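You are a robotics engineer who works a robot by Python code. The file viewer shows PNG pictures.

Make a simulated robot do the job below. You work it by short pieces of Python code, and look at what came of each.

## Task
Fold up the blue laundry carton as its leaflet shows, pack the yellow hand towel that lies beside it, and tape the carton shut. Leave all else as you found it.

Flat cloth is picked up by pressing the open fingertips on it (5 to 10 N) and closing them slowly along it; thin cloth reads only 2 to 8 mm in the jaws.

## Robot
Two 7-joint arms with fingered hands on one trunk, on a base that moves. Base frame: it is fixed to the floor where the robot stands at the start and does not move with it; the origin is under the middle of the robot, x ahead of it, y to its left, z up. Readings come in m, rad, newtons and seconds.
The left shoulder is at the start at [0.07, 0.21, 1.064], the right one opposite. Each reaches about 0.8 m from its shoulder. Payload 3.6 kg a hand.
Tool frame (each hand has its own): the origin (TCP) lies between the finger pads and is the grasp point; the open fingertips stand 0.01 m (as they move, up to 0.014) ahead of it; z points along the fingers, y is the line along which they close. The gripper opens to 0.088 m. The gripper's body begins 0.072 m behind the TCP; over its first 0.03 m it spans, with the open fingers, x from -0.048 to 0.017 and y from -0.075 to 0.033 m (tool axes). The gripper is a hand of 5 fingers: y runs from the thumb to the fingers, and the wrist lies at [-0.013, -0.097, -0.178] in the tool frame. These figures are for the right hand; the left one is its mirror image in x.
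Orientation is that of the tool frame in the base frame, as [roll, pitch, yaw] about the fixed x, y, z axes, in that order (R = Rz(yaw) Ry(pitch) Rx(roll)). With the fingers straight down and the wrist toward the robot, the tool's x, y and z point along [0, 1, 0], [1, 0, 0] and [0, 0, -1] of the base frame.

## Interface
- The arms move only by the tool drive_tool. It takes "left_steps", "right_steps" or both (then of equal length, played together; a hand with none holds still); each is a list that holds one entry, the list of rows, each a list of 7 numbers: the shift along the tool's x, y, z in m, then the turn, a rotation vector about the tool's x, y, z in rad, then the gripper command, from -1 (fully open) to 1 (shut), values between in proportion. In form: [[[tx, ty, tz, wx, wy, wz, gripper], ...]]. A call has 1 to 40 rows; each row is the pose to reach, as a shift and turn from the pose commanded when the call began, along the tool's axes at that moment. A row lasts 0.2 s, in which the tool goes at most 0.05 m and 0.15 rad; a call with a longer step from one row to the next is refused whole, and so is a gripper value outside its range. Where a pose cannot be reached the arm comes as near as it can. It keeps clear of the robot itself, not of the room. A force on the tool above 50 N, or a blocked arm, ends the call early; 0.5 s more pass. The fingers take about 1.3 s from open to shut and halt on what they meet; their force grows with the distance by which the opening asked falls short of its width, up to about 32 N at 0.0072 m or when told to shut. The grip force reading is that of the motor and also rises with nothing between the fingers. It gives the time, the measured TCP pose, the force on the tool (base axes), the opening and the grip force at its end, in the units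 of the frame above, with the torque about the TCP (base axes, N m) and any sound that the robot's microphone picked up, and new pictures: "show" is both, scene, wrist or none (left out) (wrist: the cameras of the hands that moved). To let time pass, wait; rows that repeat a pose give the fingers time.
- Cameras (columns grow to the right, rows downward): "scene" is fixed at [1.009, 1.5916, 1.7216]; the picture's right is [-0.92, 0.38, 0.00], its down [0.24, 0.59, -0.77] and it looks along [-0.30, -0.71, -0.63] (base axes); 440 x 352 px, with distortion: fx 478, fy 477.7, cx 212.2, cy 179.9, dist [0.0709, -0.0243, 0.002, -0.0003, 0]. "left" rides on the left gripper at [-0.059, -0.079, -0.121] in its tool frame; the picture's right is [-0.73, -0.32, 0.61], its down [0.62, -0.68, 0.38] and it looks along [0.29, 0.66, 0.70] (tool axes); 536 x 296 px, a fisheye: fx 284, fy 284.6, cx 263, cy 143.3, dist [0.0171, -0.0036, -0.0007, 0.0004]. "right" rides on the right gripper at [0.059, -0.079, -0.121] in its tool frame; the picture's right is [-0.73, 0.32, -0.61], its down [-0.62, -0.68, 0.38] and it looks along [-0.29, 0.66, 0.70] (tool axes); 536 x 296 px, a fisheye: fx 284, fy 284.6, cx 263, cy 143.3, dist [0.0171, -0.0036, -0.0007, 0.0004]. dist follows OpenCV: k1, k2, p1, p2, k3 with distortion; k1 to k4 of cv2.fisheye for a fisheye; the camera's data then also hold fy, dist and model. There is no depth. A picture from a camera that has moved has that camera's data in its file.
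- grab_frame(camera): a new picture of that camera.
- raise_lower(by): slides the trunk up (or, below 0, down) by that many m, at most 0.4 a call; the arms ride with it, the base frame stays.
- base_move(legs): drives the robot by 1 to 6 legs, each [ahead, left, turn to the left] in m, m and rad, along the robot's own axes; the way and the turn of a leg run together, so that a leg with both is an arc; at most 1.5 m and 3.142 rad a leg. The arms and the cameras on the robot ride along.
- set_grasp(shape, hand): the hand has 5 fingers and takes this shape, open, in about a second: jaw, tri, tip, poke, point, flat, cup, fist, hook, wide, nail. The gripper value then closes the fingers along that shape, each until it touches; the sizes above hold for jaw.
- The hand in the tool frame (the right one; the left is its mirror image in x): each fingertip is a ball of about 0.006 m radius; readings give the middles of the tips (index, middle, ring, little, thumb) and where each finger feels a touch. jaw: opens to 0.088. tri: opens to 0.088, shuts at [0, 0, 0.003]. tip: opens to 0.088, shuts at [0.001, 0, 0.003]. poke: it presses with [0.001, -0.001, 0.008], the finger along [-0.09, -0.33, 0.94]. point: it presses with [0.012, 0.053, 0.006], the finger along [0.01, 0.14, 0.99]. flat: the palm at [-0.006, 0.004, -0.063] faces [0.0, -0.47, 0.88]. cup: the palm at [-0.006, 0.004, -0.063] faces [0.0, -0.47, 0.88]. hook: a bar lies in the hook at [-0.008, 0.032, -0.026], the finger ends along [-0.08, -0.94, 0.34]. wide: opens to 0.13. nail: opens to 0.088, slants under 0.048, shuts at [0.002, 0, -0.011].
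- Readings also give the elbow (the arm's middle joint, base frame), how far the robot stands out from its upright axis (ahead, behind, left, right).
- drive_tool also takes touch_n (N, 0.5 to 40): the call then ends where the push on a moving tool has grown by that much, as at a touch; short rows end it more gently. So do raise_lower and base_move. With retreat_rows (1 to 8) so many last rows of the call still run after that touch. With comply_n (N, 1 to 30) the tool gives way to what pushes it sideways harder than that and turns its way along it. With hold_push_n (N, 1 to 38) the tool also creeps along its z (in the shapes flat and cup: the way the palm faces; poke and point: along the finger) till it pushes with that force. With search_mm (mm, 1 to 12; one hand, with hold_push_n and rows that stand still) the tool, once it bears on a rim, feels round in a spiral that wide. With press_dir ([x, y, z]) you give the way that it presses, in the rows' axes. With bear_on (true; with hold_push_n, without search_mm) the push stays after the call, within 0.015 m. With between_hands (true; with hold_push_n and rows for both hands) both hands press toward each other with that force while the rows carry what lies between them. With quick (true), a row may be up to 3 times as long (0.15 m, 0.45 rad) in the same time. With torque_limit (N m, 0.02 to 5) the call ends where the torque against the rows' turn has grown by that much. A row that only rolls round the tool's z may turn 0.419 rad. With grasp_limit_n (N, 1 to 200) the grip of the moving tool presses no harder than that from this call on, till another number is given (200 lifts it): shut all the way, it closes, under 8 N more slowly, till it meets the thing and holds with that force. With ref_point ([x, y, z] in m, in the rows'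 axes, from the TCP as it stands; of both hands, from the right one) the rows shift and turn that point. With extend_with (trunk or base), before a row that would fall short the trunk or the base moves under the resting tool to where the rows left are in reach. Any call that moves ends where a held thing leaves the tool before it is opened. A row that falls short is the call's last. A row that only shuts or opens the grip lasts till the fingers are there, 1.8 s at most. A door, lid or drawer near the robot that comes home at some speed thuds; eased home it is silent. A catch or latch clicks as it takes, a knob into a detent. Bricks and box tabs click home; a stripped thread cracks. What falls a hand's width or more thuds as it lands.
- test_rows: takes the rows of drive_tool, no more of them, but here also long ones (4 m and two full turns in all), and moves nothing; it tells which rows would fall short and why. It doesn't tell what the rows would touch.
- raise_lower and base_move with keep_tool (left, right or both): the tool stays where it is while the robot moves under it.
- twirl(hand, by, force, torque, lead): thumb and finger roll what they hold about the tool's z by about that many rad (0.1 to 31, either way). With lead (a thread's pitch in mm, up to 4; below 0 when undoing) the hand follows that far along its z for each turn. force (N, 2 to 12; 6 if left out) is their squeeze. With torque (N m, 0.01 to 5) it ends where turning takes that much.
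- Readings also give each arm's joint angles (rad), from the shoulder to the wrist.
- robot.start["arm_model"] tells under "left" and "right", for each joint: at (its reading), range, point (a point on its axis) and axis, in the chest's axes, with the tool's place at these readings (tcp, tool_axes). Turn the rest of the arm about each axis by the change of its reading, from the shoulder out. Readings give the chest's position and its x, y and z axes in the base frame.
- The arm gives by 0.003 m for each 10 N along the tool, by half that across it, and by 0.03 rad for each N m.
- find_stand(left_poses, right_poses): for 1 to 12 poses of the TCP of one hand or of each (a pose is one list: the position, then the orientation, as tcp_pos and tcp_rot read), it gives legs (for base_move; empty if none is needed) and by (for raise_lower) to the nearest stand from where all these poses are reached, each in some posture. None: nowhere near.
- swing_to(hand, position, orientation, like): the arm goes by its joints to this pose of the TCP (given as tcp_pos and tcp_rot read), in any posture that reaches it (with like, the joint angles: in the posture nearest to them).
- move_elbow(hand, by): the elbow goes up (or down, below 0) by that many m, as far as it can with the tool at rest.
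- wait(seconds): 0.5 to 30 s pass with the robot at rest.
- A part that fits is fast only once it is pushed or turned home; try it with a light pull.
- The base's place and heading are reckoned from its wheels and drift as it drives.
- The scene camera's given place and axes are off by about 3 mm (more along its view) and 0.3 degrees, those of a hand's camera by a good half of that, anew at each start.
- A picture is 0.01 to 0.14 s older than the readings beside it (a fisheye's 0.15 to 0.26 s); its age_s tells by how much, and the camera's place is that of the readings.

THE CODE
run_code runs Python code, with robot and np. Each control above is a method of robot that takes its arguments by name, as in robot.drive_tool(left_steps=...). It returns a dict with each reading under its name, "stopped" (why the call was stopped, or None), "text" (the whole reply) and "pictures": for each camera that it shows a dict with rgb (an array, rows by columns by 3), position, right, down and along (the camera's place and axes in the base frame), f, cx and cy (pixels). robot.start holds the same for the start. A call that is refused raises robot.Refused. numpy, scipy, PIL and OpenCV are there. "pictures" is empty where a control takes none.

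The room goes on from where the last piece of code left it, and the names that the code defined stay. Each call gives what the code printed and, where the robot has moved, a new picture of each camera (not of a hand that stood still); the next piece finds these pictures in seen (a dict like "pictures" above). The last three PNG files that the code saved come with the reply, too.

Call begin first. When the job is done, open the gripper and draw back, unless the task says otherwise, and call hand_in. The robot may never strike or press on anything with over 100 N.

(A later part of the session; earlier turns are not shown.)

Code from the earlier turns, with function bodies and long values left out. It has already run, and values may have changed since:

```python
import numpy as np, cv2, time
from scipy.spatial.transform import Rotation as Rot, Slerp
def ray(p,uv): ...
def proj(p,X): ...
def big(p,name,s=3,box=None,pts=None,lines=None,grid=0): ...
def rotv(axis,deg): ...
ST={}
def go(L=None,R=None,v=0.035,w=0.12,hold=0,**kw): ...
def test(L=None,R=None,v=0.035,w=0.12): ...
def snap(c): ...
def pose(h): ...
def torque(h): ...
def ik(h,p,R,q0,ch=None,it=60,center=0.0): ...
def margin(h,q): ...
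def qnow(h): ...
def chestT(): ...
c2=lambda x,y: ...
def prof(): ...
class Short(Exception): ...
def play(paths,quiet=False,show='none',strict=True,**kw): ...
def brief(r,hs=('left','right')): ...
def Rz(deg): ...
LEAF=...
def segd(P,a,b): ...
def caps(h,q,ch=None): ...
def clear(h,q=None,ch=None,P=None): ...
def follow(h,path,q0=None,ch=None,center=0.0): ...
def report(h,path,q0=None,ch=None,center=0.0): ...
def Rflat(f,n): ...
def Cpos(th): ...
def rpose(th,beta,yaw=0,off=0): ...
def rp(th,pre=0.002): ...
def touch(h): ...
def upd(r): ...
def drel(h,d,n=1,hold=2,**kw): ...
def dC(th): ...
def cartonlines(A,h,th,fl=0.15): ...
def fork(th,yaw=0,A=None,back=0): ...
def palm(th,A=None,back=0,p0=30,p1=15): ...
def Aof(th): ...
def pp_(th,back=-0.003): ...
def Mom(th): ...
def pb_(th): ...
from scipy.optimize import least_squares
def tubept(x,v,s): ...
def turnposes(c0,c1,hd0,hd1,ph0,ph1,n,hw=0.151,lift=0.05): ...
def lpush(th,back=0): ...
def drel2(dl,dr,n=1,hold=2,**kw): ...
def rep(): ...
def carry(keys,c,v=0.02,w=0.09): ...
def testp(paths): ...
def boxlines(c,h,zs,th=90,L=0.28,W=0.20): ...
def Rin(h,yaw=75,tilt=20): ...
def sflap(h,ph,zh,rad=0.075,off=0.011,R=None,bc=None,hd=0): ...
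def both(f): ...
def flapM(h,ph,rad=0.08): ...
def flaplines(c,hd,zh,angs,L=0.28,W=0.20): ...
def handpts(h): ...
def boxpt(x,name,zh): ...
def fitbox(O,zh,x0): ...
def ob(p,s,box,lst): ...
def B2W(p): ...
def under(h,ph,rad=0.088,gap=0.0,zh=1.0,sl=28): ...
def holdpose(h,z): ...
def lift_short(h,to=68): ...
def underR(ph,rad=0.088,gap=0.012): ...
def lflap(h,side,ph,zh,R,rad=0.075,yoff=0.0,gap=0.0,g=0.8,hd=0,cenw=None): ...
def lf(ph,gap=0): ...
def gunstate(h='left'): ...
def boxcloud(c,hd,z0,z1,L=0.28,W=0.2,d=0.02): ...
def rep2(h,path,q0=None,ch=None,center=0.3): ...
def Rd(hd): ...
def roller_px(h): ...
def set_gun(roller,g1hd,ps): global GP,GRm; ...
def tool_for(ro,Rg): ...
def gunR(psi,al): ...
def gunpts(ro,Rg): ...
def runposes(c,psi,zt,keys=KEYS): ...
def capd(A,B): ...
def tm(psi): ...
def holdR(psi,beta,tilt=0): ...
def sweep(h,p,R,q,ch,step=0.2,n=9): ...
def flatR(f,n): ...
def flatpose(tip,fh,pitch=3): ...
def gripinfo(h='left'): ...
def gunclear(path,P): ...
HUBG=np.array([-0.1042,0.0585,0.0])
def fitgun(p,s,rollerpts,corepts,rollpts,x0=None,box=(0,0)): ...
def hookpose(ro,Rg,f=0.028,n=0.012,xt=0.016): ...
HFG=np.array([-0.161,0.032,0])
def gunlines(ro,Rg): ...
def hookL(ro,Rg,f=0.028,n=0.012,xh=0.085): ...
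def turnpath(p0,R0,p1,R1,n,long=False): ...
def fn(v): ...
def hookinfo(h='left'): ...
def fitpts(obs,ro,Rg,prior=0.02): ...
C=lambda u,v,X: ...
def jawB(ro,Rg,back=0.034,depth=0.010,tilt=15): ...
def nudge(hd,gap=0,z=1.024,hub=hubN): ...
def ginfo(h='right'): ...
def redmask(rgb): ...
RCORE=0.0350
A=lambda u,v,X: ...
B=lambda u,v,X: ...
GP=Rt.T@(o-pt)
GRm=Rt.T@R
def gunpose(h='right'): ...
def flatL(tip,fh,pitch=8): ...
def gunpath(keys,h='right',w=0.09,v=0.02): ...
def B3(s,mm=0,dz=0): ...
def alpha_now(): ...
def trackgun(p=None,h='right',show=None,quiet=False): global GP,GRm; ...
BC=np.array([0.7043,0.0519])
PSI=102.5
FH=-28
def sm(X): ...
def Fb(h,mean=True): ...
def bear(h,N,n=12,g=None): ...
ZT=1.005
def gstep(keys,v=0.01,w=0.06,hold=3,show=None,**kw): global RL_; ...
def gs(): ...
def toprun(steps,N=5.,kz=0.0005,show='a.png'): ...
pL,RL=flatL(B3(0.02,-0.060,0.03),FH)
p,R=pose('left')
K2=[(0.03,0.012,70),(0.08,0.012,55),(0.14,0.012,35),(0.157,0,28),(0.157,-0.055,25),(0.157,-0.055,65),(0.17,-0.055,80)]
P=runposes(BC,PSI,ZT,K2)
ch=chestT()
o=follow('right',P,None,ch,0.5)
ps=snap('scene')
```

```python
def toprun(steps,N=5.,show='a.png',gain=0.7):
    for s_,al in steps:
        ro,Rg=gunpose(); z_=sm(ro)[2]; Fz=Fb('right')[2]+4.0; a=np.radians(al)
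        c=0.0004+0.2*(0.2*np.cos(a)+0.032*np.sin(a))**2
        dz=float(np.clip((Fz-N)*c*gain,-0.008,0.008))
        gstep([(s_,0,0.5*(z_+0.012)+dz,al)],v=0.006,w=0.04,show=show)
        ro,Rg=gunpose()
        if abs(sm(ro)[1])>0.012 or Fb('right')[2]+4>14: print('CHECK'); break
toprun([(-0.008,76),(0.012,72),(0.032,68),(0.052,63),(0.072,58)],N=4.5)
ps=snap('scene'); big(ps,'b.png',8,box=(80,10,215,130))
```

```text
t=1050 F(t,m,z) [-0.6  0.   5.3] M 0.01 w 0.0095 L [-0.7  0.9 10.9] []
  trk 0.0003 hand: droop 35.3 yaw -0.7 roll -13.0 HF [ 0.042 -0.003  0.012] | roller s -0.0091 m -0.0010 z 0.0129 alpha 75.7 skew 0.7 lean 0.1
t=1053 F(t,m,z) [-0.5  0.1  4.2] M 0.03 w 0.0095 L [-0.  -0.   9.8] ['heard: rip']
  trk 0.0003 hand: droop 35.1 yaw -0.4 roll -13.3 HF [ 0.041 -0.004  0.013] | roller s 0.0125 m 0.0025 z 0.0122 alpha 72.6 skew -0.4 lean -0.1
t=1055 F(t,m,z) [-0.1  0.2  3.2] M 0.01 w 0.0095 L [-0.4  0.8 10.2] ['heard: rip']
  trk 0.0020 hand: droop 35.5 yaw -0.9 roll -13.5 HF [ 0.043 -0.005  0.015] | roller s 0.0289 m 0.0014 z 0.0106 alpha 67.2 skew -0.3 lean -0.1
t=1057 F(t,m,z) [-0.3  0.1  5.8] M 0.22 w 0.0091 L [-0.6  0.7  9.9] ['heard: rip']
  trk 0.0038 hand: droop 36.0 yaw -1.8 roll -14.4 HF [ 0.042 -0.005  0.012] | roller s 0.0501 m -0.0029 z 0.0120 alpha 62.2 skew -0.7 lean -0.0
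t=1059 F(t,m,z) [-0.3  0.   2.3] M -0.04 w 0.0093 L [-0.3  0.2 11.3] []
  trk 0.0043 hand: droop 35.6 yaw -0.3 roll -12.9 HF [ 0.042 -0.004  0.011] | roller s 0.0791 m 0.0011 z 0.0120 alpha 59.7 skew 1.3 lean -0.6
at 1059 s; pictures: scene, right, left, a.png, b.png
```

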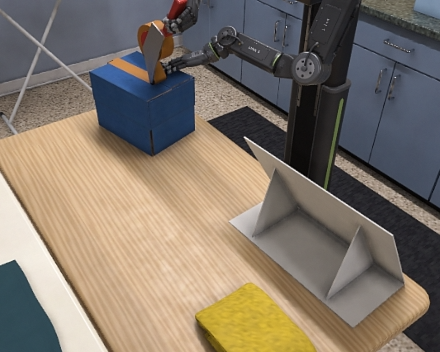

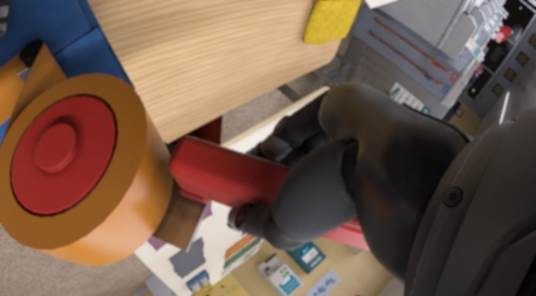

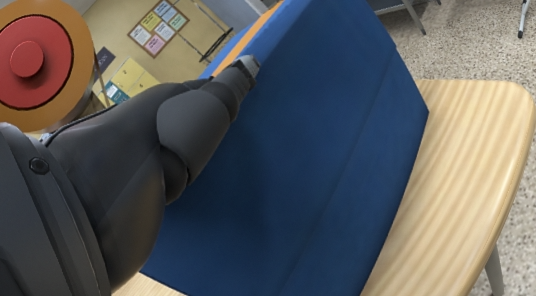

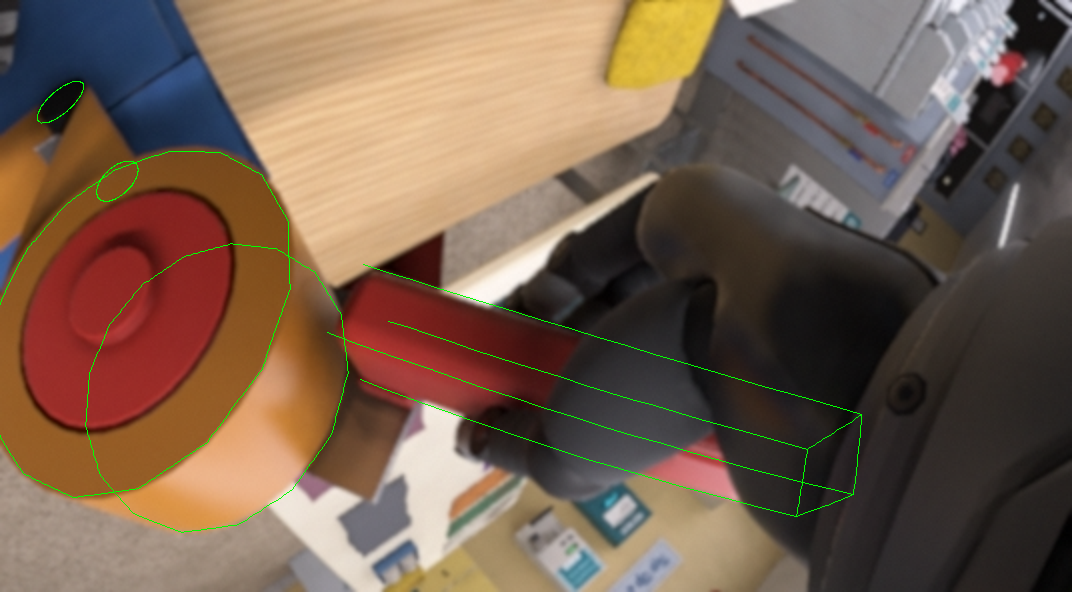

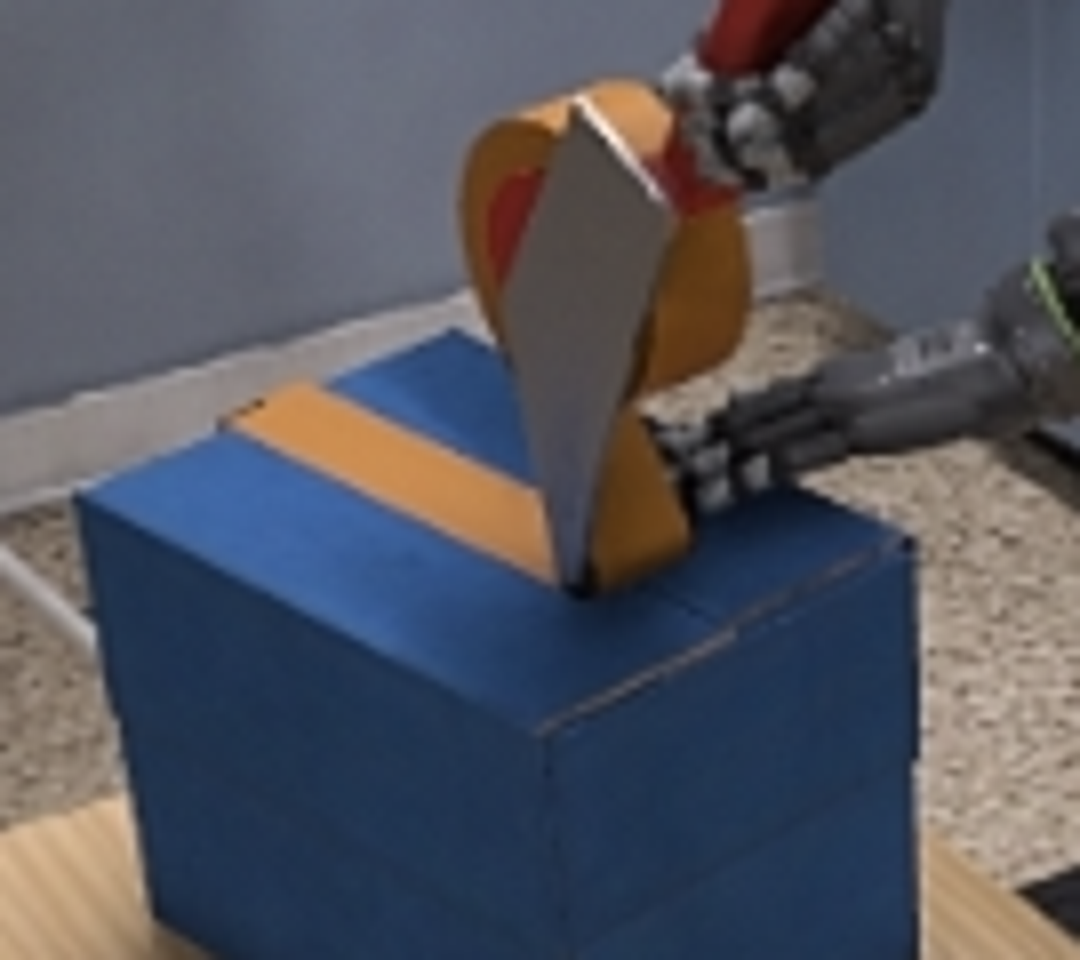

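```python
K2=[(0.11,0.012,48),(0.14,0.012,36),(0.157,0,30),(0.157,-0.055,28),(0.157,-0.055,60),(0.17,-0.055,80)]
P=runposes(BC,PSI,ZT,K2); cp,cR=chestT(); print(cp,qnow('right').round(2))
for dy,dz in((0,0),(0,-0.08),(0.06,0),(0.06,-0.06)):
    ch=(cp+[0,dy,dz],cR); qL=ik('left',*pose('left'),qnow('left'),ch,40,0.3)[0]; o=follow('right',P,None,ch,0.5)
    print(dy,dz,[(float(round(x[1],3)),round(margin('right',x[0]),2),float(round(capd(caps('left',qL,ch),caps('right',x[0],ch)),3))) for x in o],round(margin('left',qL),2),o[3][0].round(1))
test(R=[(p_,R_,1) for p_,R_ in P[:4]])
```

```text
[0.1997 0.2371 1.3763] [ 1.38  0.58 -1.49  2.2   0.55 -1.35 -0.46]
0 0 [(0.0, 0.19, 0.106), (0.0, 0.11, 0.1), (0.0, 0.03, 0.085), (0.006, 0.03, 0.052), (0.0, 0.18, 0.064), (0.0, 0.34, 0.069)] 0.43 [ 1.6 -0.4 -2.2  1.5  0.8 -1.4 -0.2]
0 -0.08 [(0.0, 0.25, 0.106), (0.0, 0.18, 0.114), (0.0, 0.06, 0.111), (0.002, 0.03, 0.075), (0.0, 0.26, 0.064), (0.0, 0.28, 0.069)] 0.25 [ 1.9 -0.4 -2.1  1.6  1.  -1.4 -0.2]
0.06 0 [(0.0, 0.17, 0.106), (0.0, 0.13, 0.093), (0.0, 0.06, 0.074), (0.0, 0.03, 0.038), (0.0, 0.19, 0.064), (0.0, 0.27, 0.069)] 0.29 [ 1.7 -0.3 -2.3  1.7  0.8 -1.4 -0. ]
0.06 -0.06 [(0.0, 0.22, 0.106), (0.0, 0.18, 0.107), (0.0, 0.12, 0.096), (0.0, 0.05, 0.056), (0.0, 0.23, 0.064), (0.0, 0.22, 0.069)] 0.25 [ 1.9 -0.3 -2.2  1.8  0.9 -1.4 -0.1]
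9 rows: every row is in reach
right fingertips at the last pose, as now bent (base frame): [[0.553, 0.504, 1.06], [0.555, 0.513, 1.072], [0.554, 0.522, 1.084], [0.551, 0.551, 1.064], [0.553, 0.494, 1.087]]
at 1059 s; pictures: scene
```

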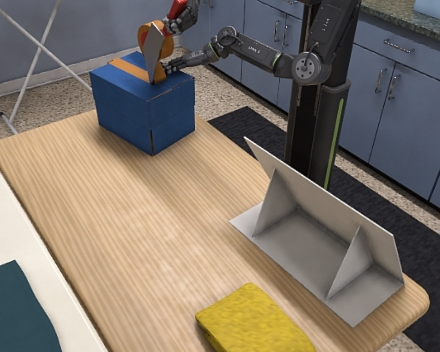

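```python
toprun([(0.090,54),(0.105,49),(0.118,44),(0.128,39)],N=3.5)
toprun([(0.135,35)],N=2.5)
ps=snap('scene'); big(ps,'b.png',8,box=(90,20,225,140))
```

```text
t=1061 F(t,m,z) [-0.1  0.6  4.7] M 0.31 w 0.0093 L [-0.1  0.1  9.3] ['heard: rip']
  trk 0.0036 hand: droop 35.9 yaw -1.3 roll -13.7 HF [ 0.042 -0.003  0.012] | roller s 0.0857 m 0.0006 z 0.0106 alpha 52.6 skew -0.7 lean 0.1
t=1063 F(t,m,z) [ 0.1 -0.2  2.1] M -0.01 w 0.0094 L [-0.9  0.3  9.8] ['heard: rip']
  trk 0.0030 hand: droop 35.1 yaw -0.0 roll -12.3 HF [ 0.043 -0.003  0.011] | roller s 0.1098 m -0.0026 z 0.0124 alpha 51.2 skew 1.2 lean -0.0
t=1065 F(t,m,z) [0.4 0.  4.5] M 0.22 w 0.0093 L [-1.1  0.6 10.4] []
  trk 0.0020 hand: droop 35.2 yaw -3.1 roll -13.6 HF [ 0.042 -0.003  0.011] | roller s 0.1105 m -0.0005 z 0.0131 alpha 40.2 skew -0.6 lean 1.3
t=1068 F(t,m,z) [-0.2 -0.1  2.2] M 0.01 w 0.0092 L [-0.9 -0.1 10. ] []
  trk 0.0024 hand: droop 35.4 yaw -2.1 roll -12.5 HF [ 0.043 -0.001  0.013] | roller s 0.1320 m 0.0008 z 0.0125 alpha 40.4 skew 0.8 lean -0.9
t=1070 F(t,m,z) [0.4 0.  3.5] M 0.08 w 0.0092 L [-1.3  0.6  9.7] []
  trk 0.0016 hand: droop 35.0 yaw -2.3 roll -12.7 HF [ 0.043 -0.002  0.012] | roller s 0.1328 m -0.0005 z 0.0122 alpha 34.7 skew -0.2 lean 0.0
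at 1071 s; pictures: scene, right, left, a.png, b.png
```

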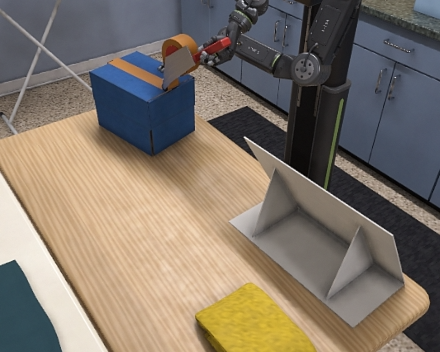

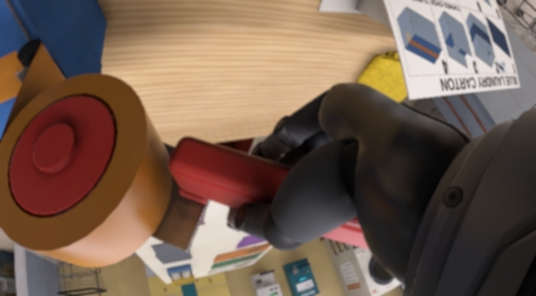

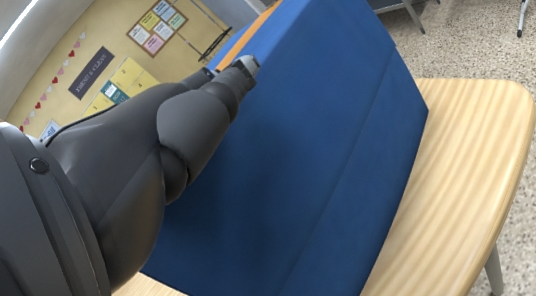

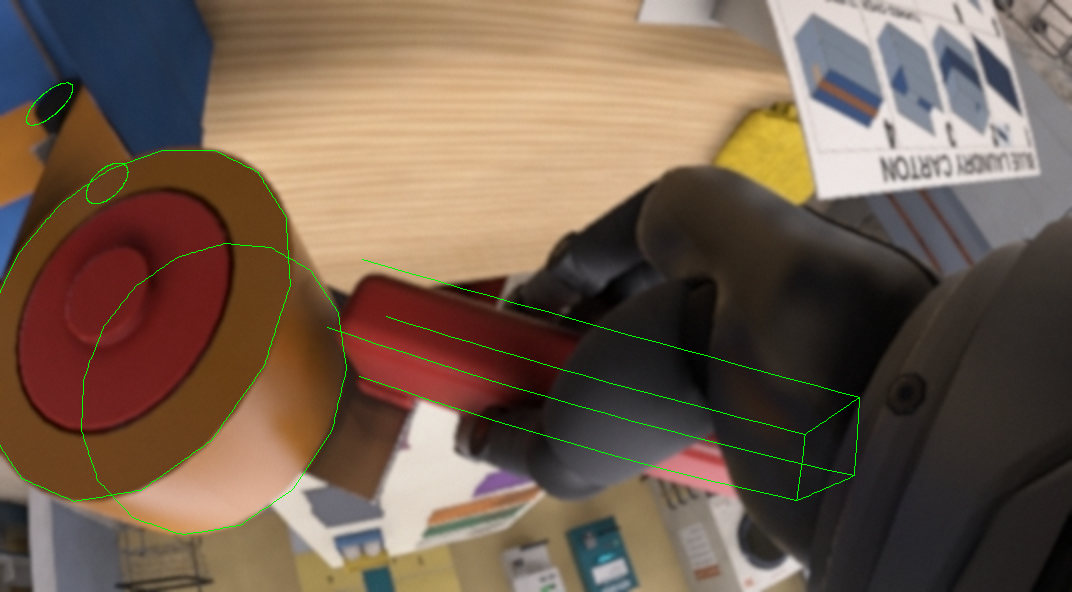

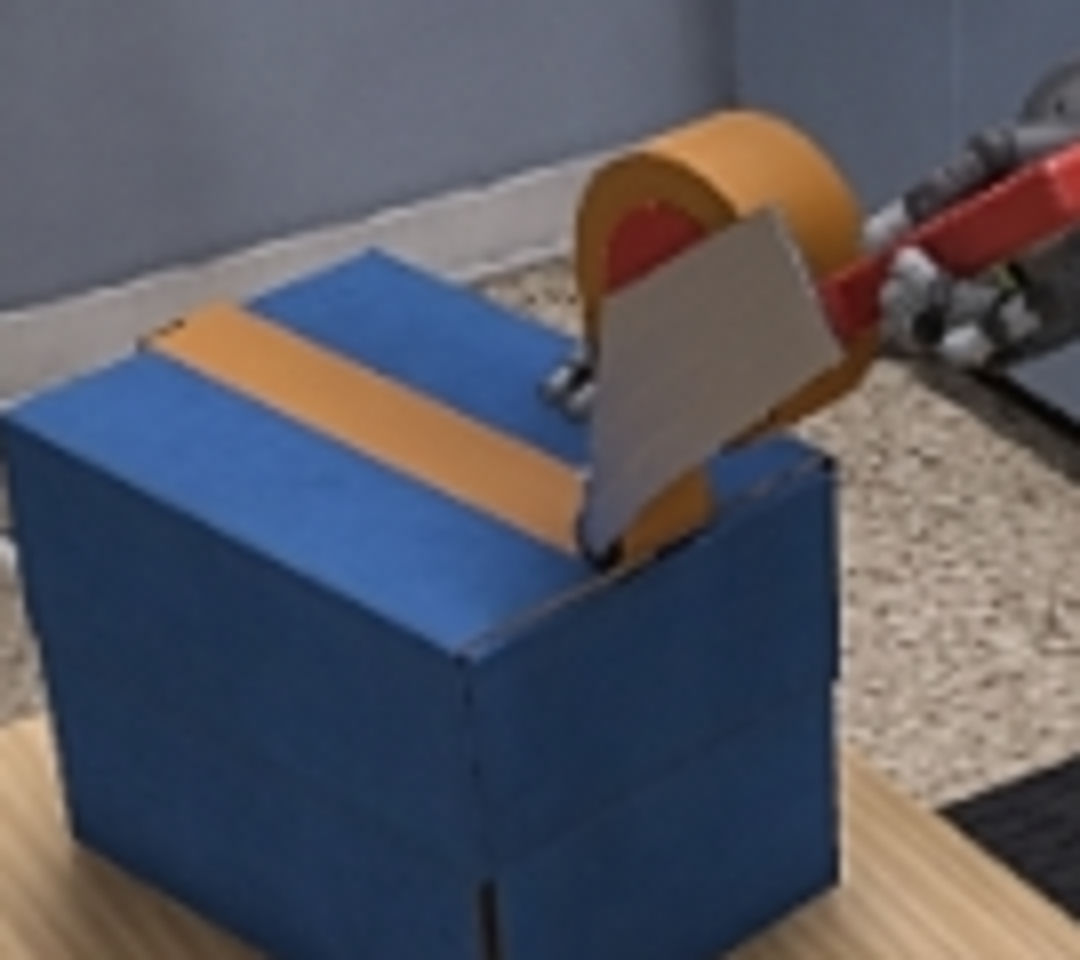

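```python
for k in range(5):
    s_,m_,z_=gs()
    gstep([(s_-0.003,0,z_+0.007,33)],v=0.004,w=0.04,show='a.png')
    if Fb('right')[2]+4<0.9: break
ginfo()
```

```text
t=1073 F(t,m,z) [ 0.  -0.1  2.1] M -0.04 w 0.0093 L [-0.8  0.1 10. ] []
  trk 0.0012 hand: droop 35.7 yaw -0.6 roll -11.5 HF [ 0.042 -0.001  0.013] | roller s 0.1361 m 0.0045 z 0.0125 alpha 35.1 skew -0.3 lean -1.1
t=1075 F(t,m,z) [0.5 0.  1.5] M -0.19 w 0.0094 L [-0.7 -0.1  9.5] []
  trk 0.0009 hand: droop 36.0 yaw 3.6 roll -9.6 HF [ 0.042 -0.     0.012] | roller s 0.1428 m 0.0054 z 0.0116 alpha 37.0 skew -0.1 lean -2.2
t=1077 F(t,m,z) [0.4 0.3 0.7] M -0.27 w 0.0092 L [-1.3  0.5 10.6] []
  trk 0.0004 hand: droop 37.0 yaw 6.1 roll -8.7 HF [0.043 0.001 0.013] | roller s 0.1442 m 0.0050 z 0.0104 alpha 35.6 skew -0.8 lean -1.4
 w 0.0092 gf 31.4 F [-0.1 -0.2 -4. ] M [ 0.27  0.04 -0.02] 
  touch [[0.0045, 0.0112, 0.0041], [-0.0071, 0.0101, -0.003], [-0.0208, 0.0081, -0.0138], None, [0.0011, -0.0122, 0.0021]] 
  tips [[0.0037, 0.0133, 0.0037], [-0.009, 0.0057, 0.0025], [-0.022, -0.0013, -0.0023], [-0.0362, 0.0325, -0.0095], [0.0013, -0.0156, 0.002]]
at 1077 s; pictures: scene, right, a.png
```

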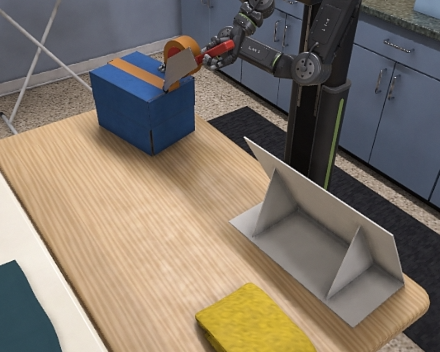

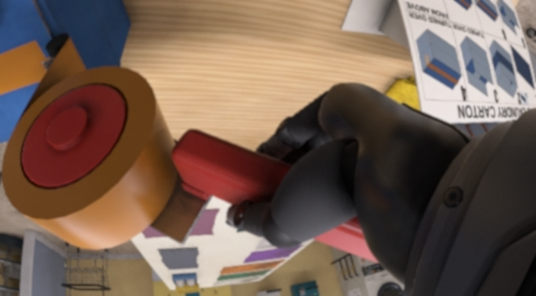

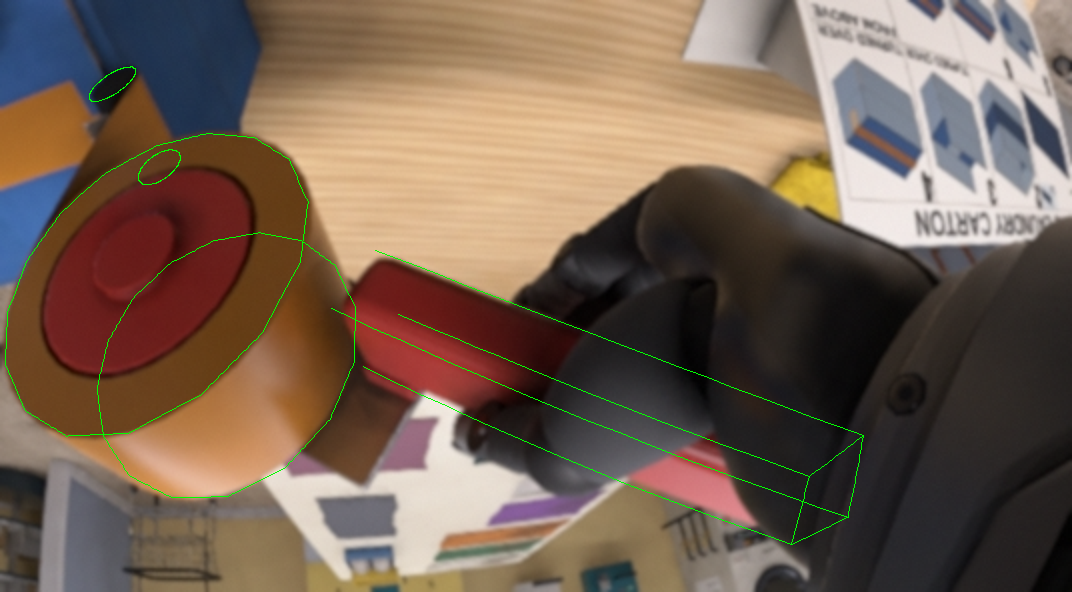

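```python
gstep([(0.150,0.002,0.003,33)],v=0.003,w=0.04)
gstep([(0.152,0,-0.006,31)],v=0.003,w=0.04)
gstep([(0.150,0,-0.012,30)],v=0.003,w=0.04,show='a.png')
ps=snap('scene'); big(ps,'b.png',8,box=(90,20,225,140))
```

```text
t=1080 F(t,m,z) [ 1.1 -0.1  2.2] M -0.14 w 0.0091 L [-1.4  0.5 10.4] []
  trk 0.0003 hand: droop 37.5 yaw 5.2 roll -9.6 HF [0.042 0.003 0.014] | roller s 0.1450 m 0.0034 z 0.0088 alpha 31.0 skew -0.4 lean 0.4
t=1083 F(t,m,z) [0.9 0.3 3.6] M 0.16 w 0.0095 L [-1.8  0.7 11. ] ['heard: rip']
  trk 0.0004 hand: droop 36.1 yaw -0.8 roll -15.8 HF [ 0.041 -0.003  0.014] | roller s 0.1424 m -0.0123 z 0.0120 alpha 25.4 skew -0.6 lean 6.9
t=1086 F(t,m,z) [ 0.4 -0.1  7. ] M 0.89 w 0.0097 L [-0.6 -0.1  9.8] []
  trk 0.0012 hand: droop 36.3 yaw -11.7 roll -18.2 HF [ 0.044 -0.008  0.012] | roller s 0.1285 m -0.0143 z 0.0178 alpha 18.2 skew 1.4 lean 4.2
at 1086 s; pictures: scene, right, left, a.png, b.png
```

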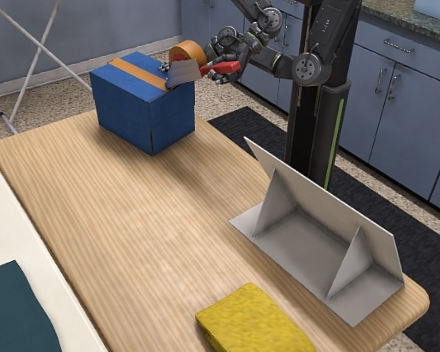

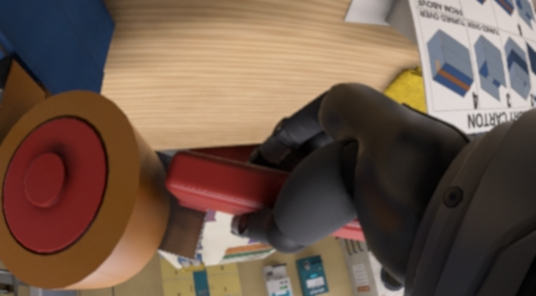

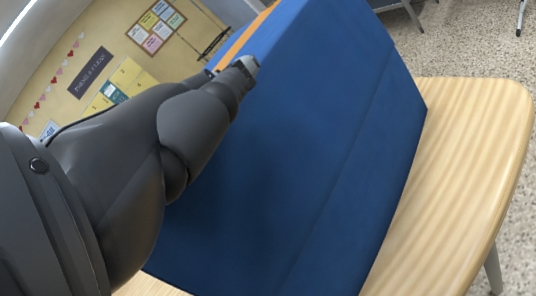

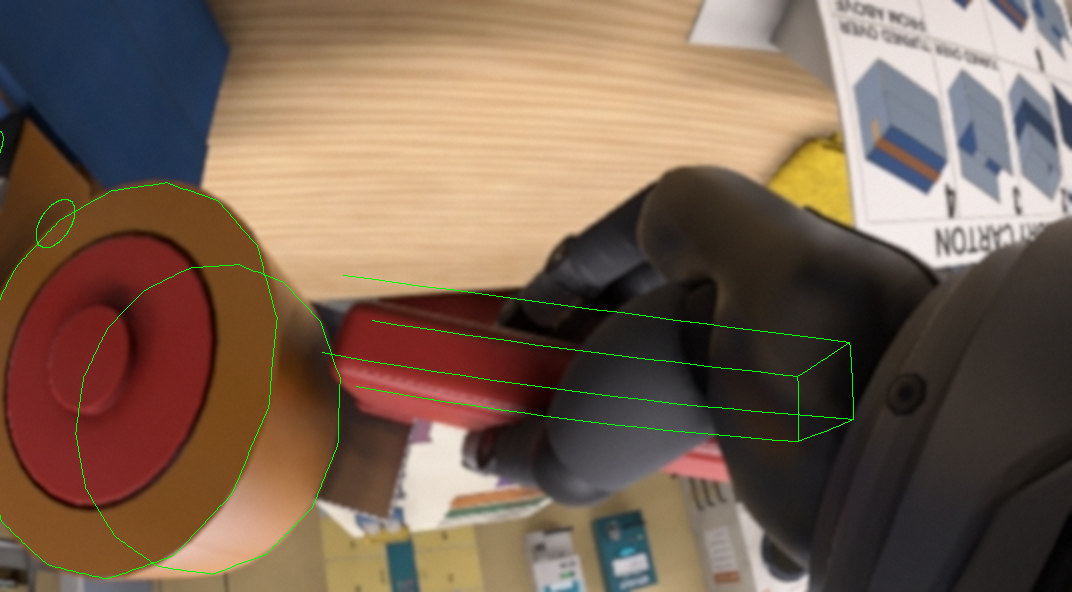

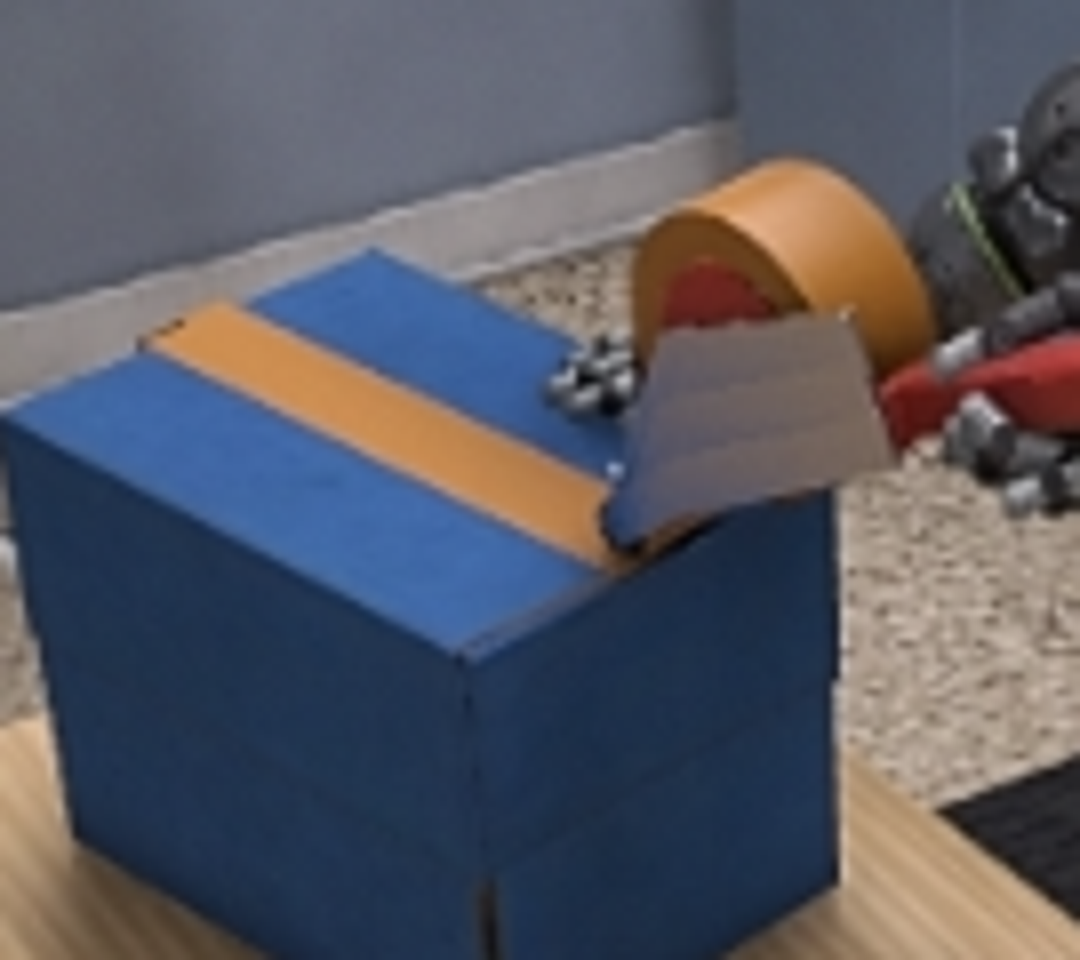

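```python
def trackgun(p=None,h='right',show=None,quiet=False):
    global GP,GRm
    p=snap(h) if p is None else p; ro,Rg=gunpose(h); M=cv2.morphologyEx(redmask(p['rgb']),cv2.MORPH_OPEN,np.ones((3,3),np.uint8))
    n,lab,st,cen=cv2.connectedComponentsWithStats(M); uv=proj(p,ro+Rg@(HUBG+[0,0,0.0255]))
    ic=min([i for i in range(1,n) if st[i,4]>1500],key=lambda i:np.linalg.norm(cen[i]-uv))
    C=max(cv2.findContours((lab==ic).astype(np.uint8),cv2.RETR_EXTERNAL,cv2.CHAIN_APPROX_NONE)[0],key=len)[:,0].astype(float)
    C=C[(C[:,0]>1)&(C[:,1]>1)&(C[:,1]<294)][::4]; dC_=ray(p,C); o0=p['position']; E=[]
    for c in range(196,250,2):
        col=M[95:200,c]; run=[i for i in range(len(col)-12) if col[i:i+12].all()]
        if run: E.append([c,95+run[0]-0.5])
    dE=ray(p,np.array(E)); piv=np.array([-0.2,0.032,0]); pt,Rt=pose(h); T=ST[h+'_touch']
    mid=pt+Rt@((np.array(T[0])+np.array(T[4]))/2-[0,0.002,0]) if T[0] is not None and T[4] is not None else pt+Rt@[0,-0.004,0]
    def unpack(x):
        R=Rot.from_rotvec(x[3:]).as_matrix()@Rg; return ro+Rg@piv+x[:3]-R@piv,R
    def redge(o,R):
        a=o+R@[-0.17,0.026,0.0115]; nn=np.cross(dE,R[:,0]); nn/=np.linalg.norm(nn,axis=1)[:,None]; return nn@(a-o0)*np.sign(nn@(R[:,1]-R[:,2]))-0.004
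    def res(x,ok):
        o,R=unpack(x); c=o+R@(HUBG+[0,0,0.0255])
        X=o0+dC_*(((c-o0)@R[:,2])/(dC_@R[:,2]))[:,None]; r1=np.linalg.norm(X-c,axis=1)-RCORE
        return np.r_[r1,redge(o,R)[ok],1.0*((mid-o)@R[:,1]-0.032),0.05*x[:3]]
    f=least_squares(res,np.zeros(6),args=(np.zeros(len(E),bool),),loss='soft_l1',f_scale=0.001)
    ok=np.abs(redge(*unpack(f.x)))<0.002
    if ok.sum()>=8: f=least_squares(res,f.x,args=(ok,),loss='soft_l1',f_scale=0.001)
    o,R=unpack(f.x); rms=np.sqrt(np.mean(f.fun**2)); GP=Rt.T@(o-pt); GRm=Rt.T@R
    if not quiet:
        g1=GRm[:,0]; t,m=tm(PSI); d=o-B3(0)
        print('  trk %.4f/%d hand: droop %.1f yaw %.1f roll %.1f HF %s | roller s %.4f m %.4f z %.4f alpha %.1f skew %.1f lean %.1f'%(rms,ok.sum(),np.degrees(np.arctan2(g1[2],g1[0])),np.degrees(np.arcsin(g1[1])),np.degrees(np.arcsin(GRm[1,2])),(GP+GRm@HFG).round(3),d@t,d@m,d[2],np.degrees(np.arctan2(-R[2,0],-R[:,0]@t)),np.degrees(np.arcsin(R[:,2]@t)),np.degrees(np.arcsin(R[2,2]))))
    if show: big(p,show,2,lines=gunlines(o,R))
    return o,R
ro,Rg=trackgun(); p,R=pose('right'); t,m=tm(PSI)
for k in range(2):
    p,R=pose('right'); go(R=[(ro+rotv(m,4.5)@(p-ro)+0.003*m,R,1)],v=0.005,hold=3,quiet=True); print(Fb('right')+[0,0,4],torque('right')@-m); trackgun(show='a.png')
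```

```text
trk 0.0003/0 hand: droop 34.0 yaw -4.9 roll -18.4 HF [ 0.039 -0.014  0.011] | roller s 0.1402 m -0.0150 z 0.0084 alpha 25.4 skew 1.4 lean 4.4
[ 0.1 -0.5  4.2] 0.3857136889410026
  trk 0.0003/5 hand: droop 33.1 yaw -2.7 roll -14.3 HF [ 0.04 -0.01  0.01] | roller s 0.1368 m -0.0091 z 0.0098 alpha 28.6 skew 3.6 lean 0.7
[-0.3 -0.2  3.2] 0.22584963490213011
  trk 0.0003/3 hand: droop 33.2 yaw 0.1 roll -11.9 HF [ 0.042 -0.007  0.011] | roller s 0.1327 m -0.0022 z 0.0095 alpha 32.0 skew 4.3 lean -2.2
at 1091 s; pictures: scene, right, left, a.png
```

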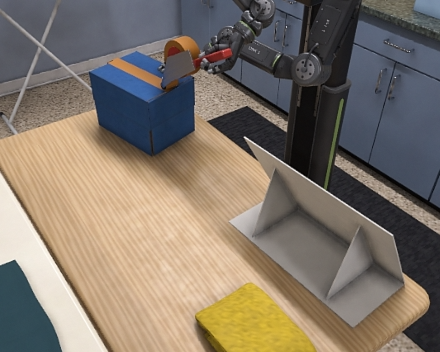

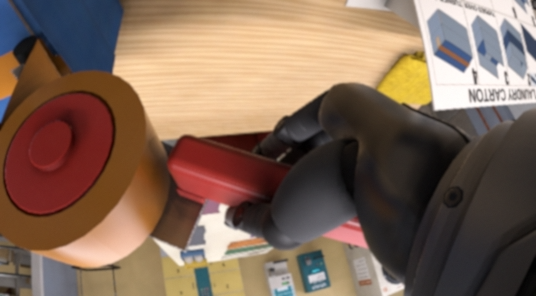

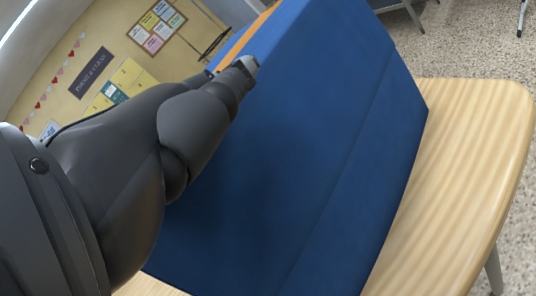

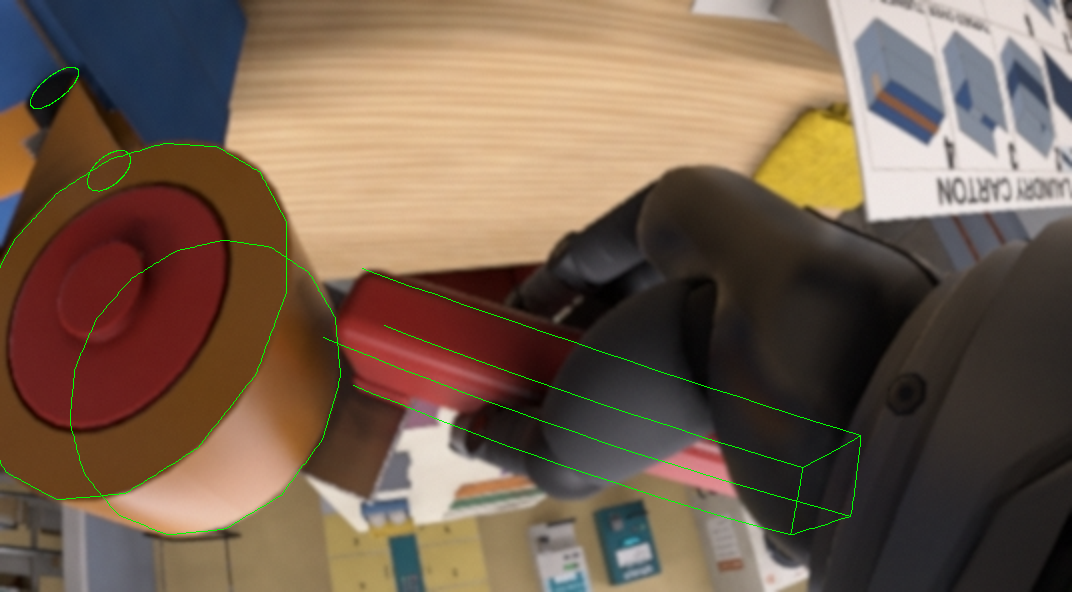

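```python
for k in range(5):
    s_,m_,z_=gs()
    gstep([(min(s_,0.138)-0.003,0,z_+0.008,33)],v=0.004,w=0.04)
    if Fb('right')[2]+4<0.7: break
gstep([(0.150,0,0.013,33),(0.160,0,0.008,33)],v=0.004,w=0.04)
gstep([(0.160,0,-0.008,32)],v=0.004,w=0.04,show='a.png')
ps=snap('scene'); big(ps,'b.png',8,box=(90,20,225,140))
```

```text
t=1093 F(t,m,z) [0.1 0.  2.8] M 0.01 w 0.0094 L [ 0.   0.3 10.1] []
  trk 0.0003/8 hand: droop 34.4 yaw 2.1 roll -9.2 HF [ 0.043 -0.002  0.01 ] | roller s 0.1347 m 0.0066 z 0.0116 alpha 34.5 skew 0.2 lean -3.2
t=1096 F(t,m,z) [ 0.  -0.2  1.3] M -0.19 w 0.0094 L [0.1 0.1 9.9] []
  trk 0.0003/25 hand: droop 35.5 yaw 5.0 roll -7.4 HF [ 0.042 -0.001  0.01 ] | roller s 0.1388 m 0.0054 z 0.0128 alpha 36.0 skew -0.2 lean -2.2
t=1098 F(t,m,z) [-0.1  0.   0.4] M -0.32 w 0.0089 L [ 0.1  0.7 10.7] []
  trk 0.0003/27 hand: droop 36.8 yaw 7.0 roll -7.0 HF [0.043 0.002 0.011] | roller s 0.1408 m 0.0051 z 0.0131 alpha 35.4 skew -1.2 lean -0.9
t=1101 F(t,m,z) [ 0.   0.1 -0.1] M -0.37 w 0.0088 L [-0.3  0.3 10.6] []
  trk 0.0003/13 hand: droop 37.0 yaw 7.6 roll -6.9 HF [0.043 0.004 0.012] | roller s 0.1600 m 0.0030 z 0.0050 alpha 33.0 skew -0.2 lean -0.3
t=1104 F(t,m,z) [-0.1  0.  -0.3] M -0.35 w 0.0088 L [-0.3 -0.3 10.7] []
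  trk 0.0003/24 hand: droop 37.0 yaw 7.2 roll -7.7 HF [0.042 0.003 0.013] | roller s 0.1583 m -0.0011 z -0.0057 alpha 31.7 skew -0.4 lean 0.8
at 1103 s; pictures: scene, right, left, a.png, b.png
```

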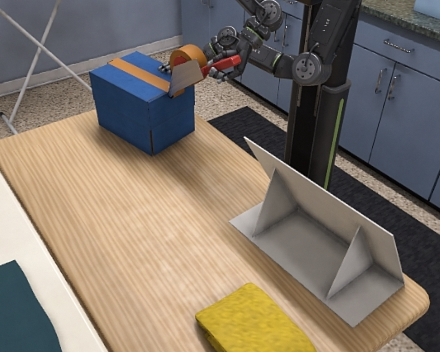

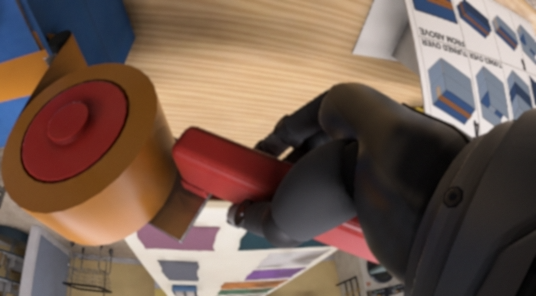

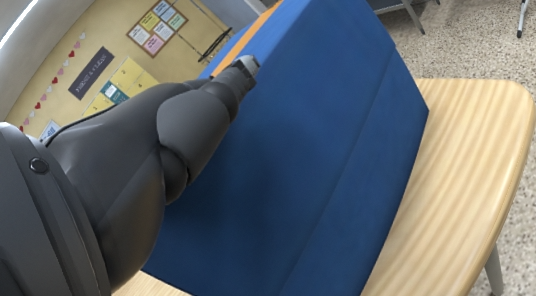

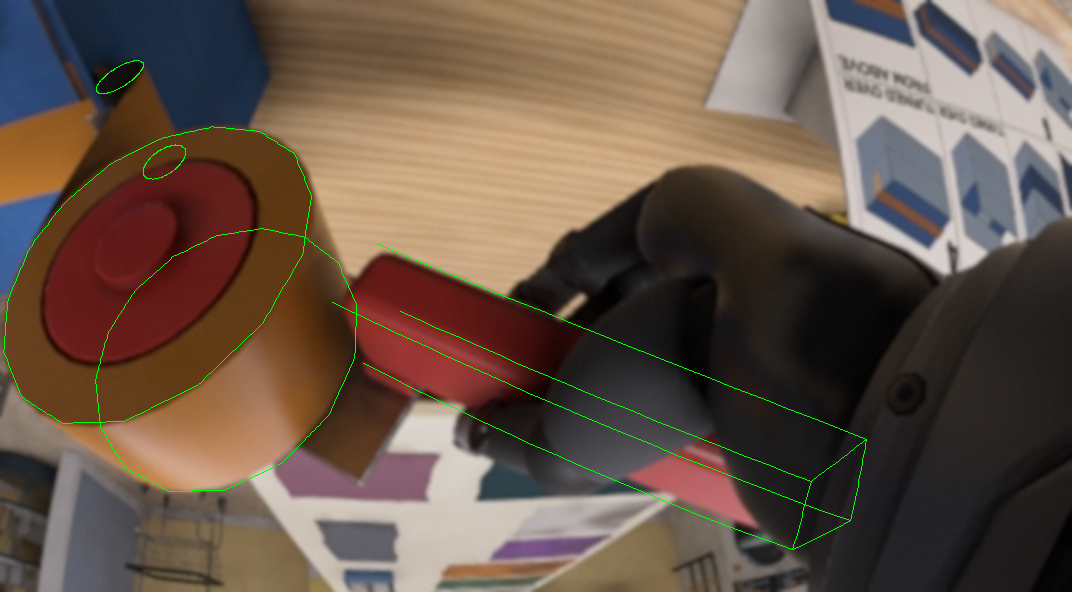

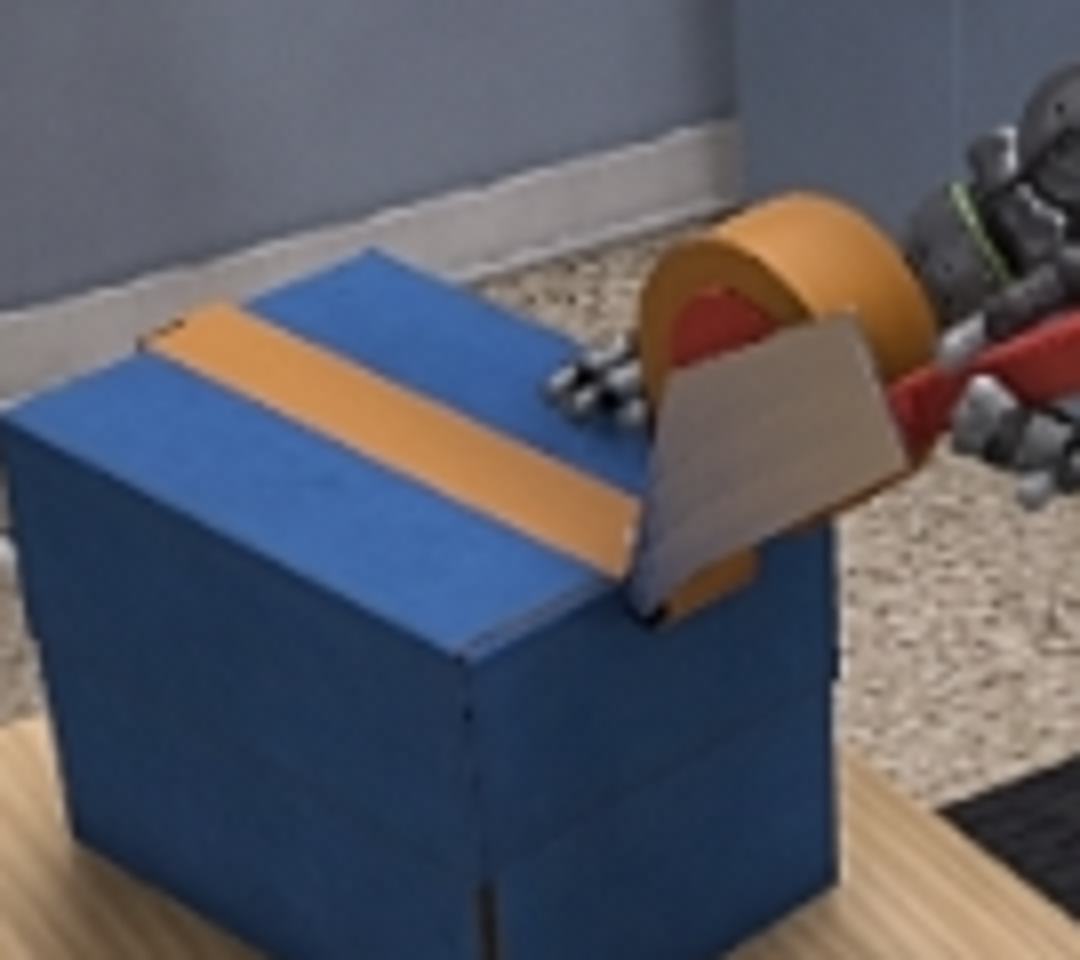

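```python
def wallrun(zs,N=3.,al=30,show='a.png'):
    for z_ in zs:
        s_=gs()[0]; Ft=Fb('right')[0]
        gstep([(s_+float(np.clip((Ft-N)*0.0013,-0.004,0.003)),0,z_,al)],v=0.004,w=0.04,show=show)
        if Fb('right')[0]>7: print('CHECK'); break
wallrun([-0.009,-0.010,-0.012])
ps=snap('scene'); big(ps,'b.png',8,box=(90,20,225,140))
```

```text
t=1105 F(t,m,z) [ 2.4 -0.2  1.5] M -0.43 w 0.0083 L [-0.4  0.3  8.6] ['heard: rip']
  trk 0.0004/13 hand: droop 36.7 yaw 8.0 roll -7.5 HF [0.04  0.003 0.012] | roller s 0.1574 m -0.0005 z -0.0108 alpha 30.7 skew 0.5 lean -0.2
t=1106 F(t,m,z) [ 3.2 -0.2  1.6] M -0.41 w 0.0083 L [-1.   0.4 10. ] []
  trk 0.0003/21 hand: droop 36.7 yaw 7.7 roll -7.1 HF [0.041 0.003 0.013] | roller s 0.1564 m -0.0004 z -0.0095 alpha 29.7 skew 0.2 lean -0.3
t=1107 F(t,m,z) [ 5.2 -0.5  2.8] M -0.45 w 0.0083 L [-1.2  0.4 10. ] []
  trk 0.0003/16 hand: droop 36.5 yaw 7.6 roll -7.5 HF [0.042 0.003 0.014] | roller s 0.1564 m -0.0015 z -0.0105 alpha 29.8 skew 0.1 lean 0.1
at 1107 s; pictures: scene, right, a.png, b.png
```

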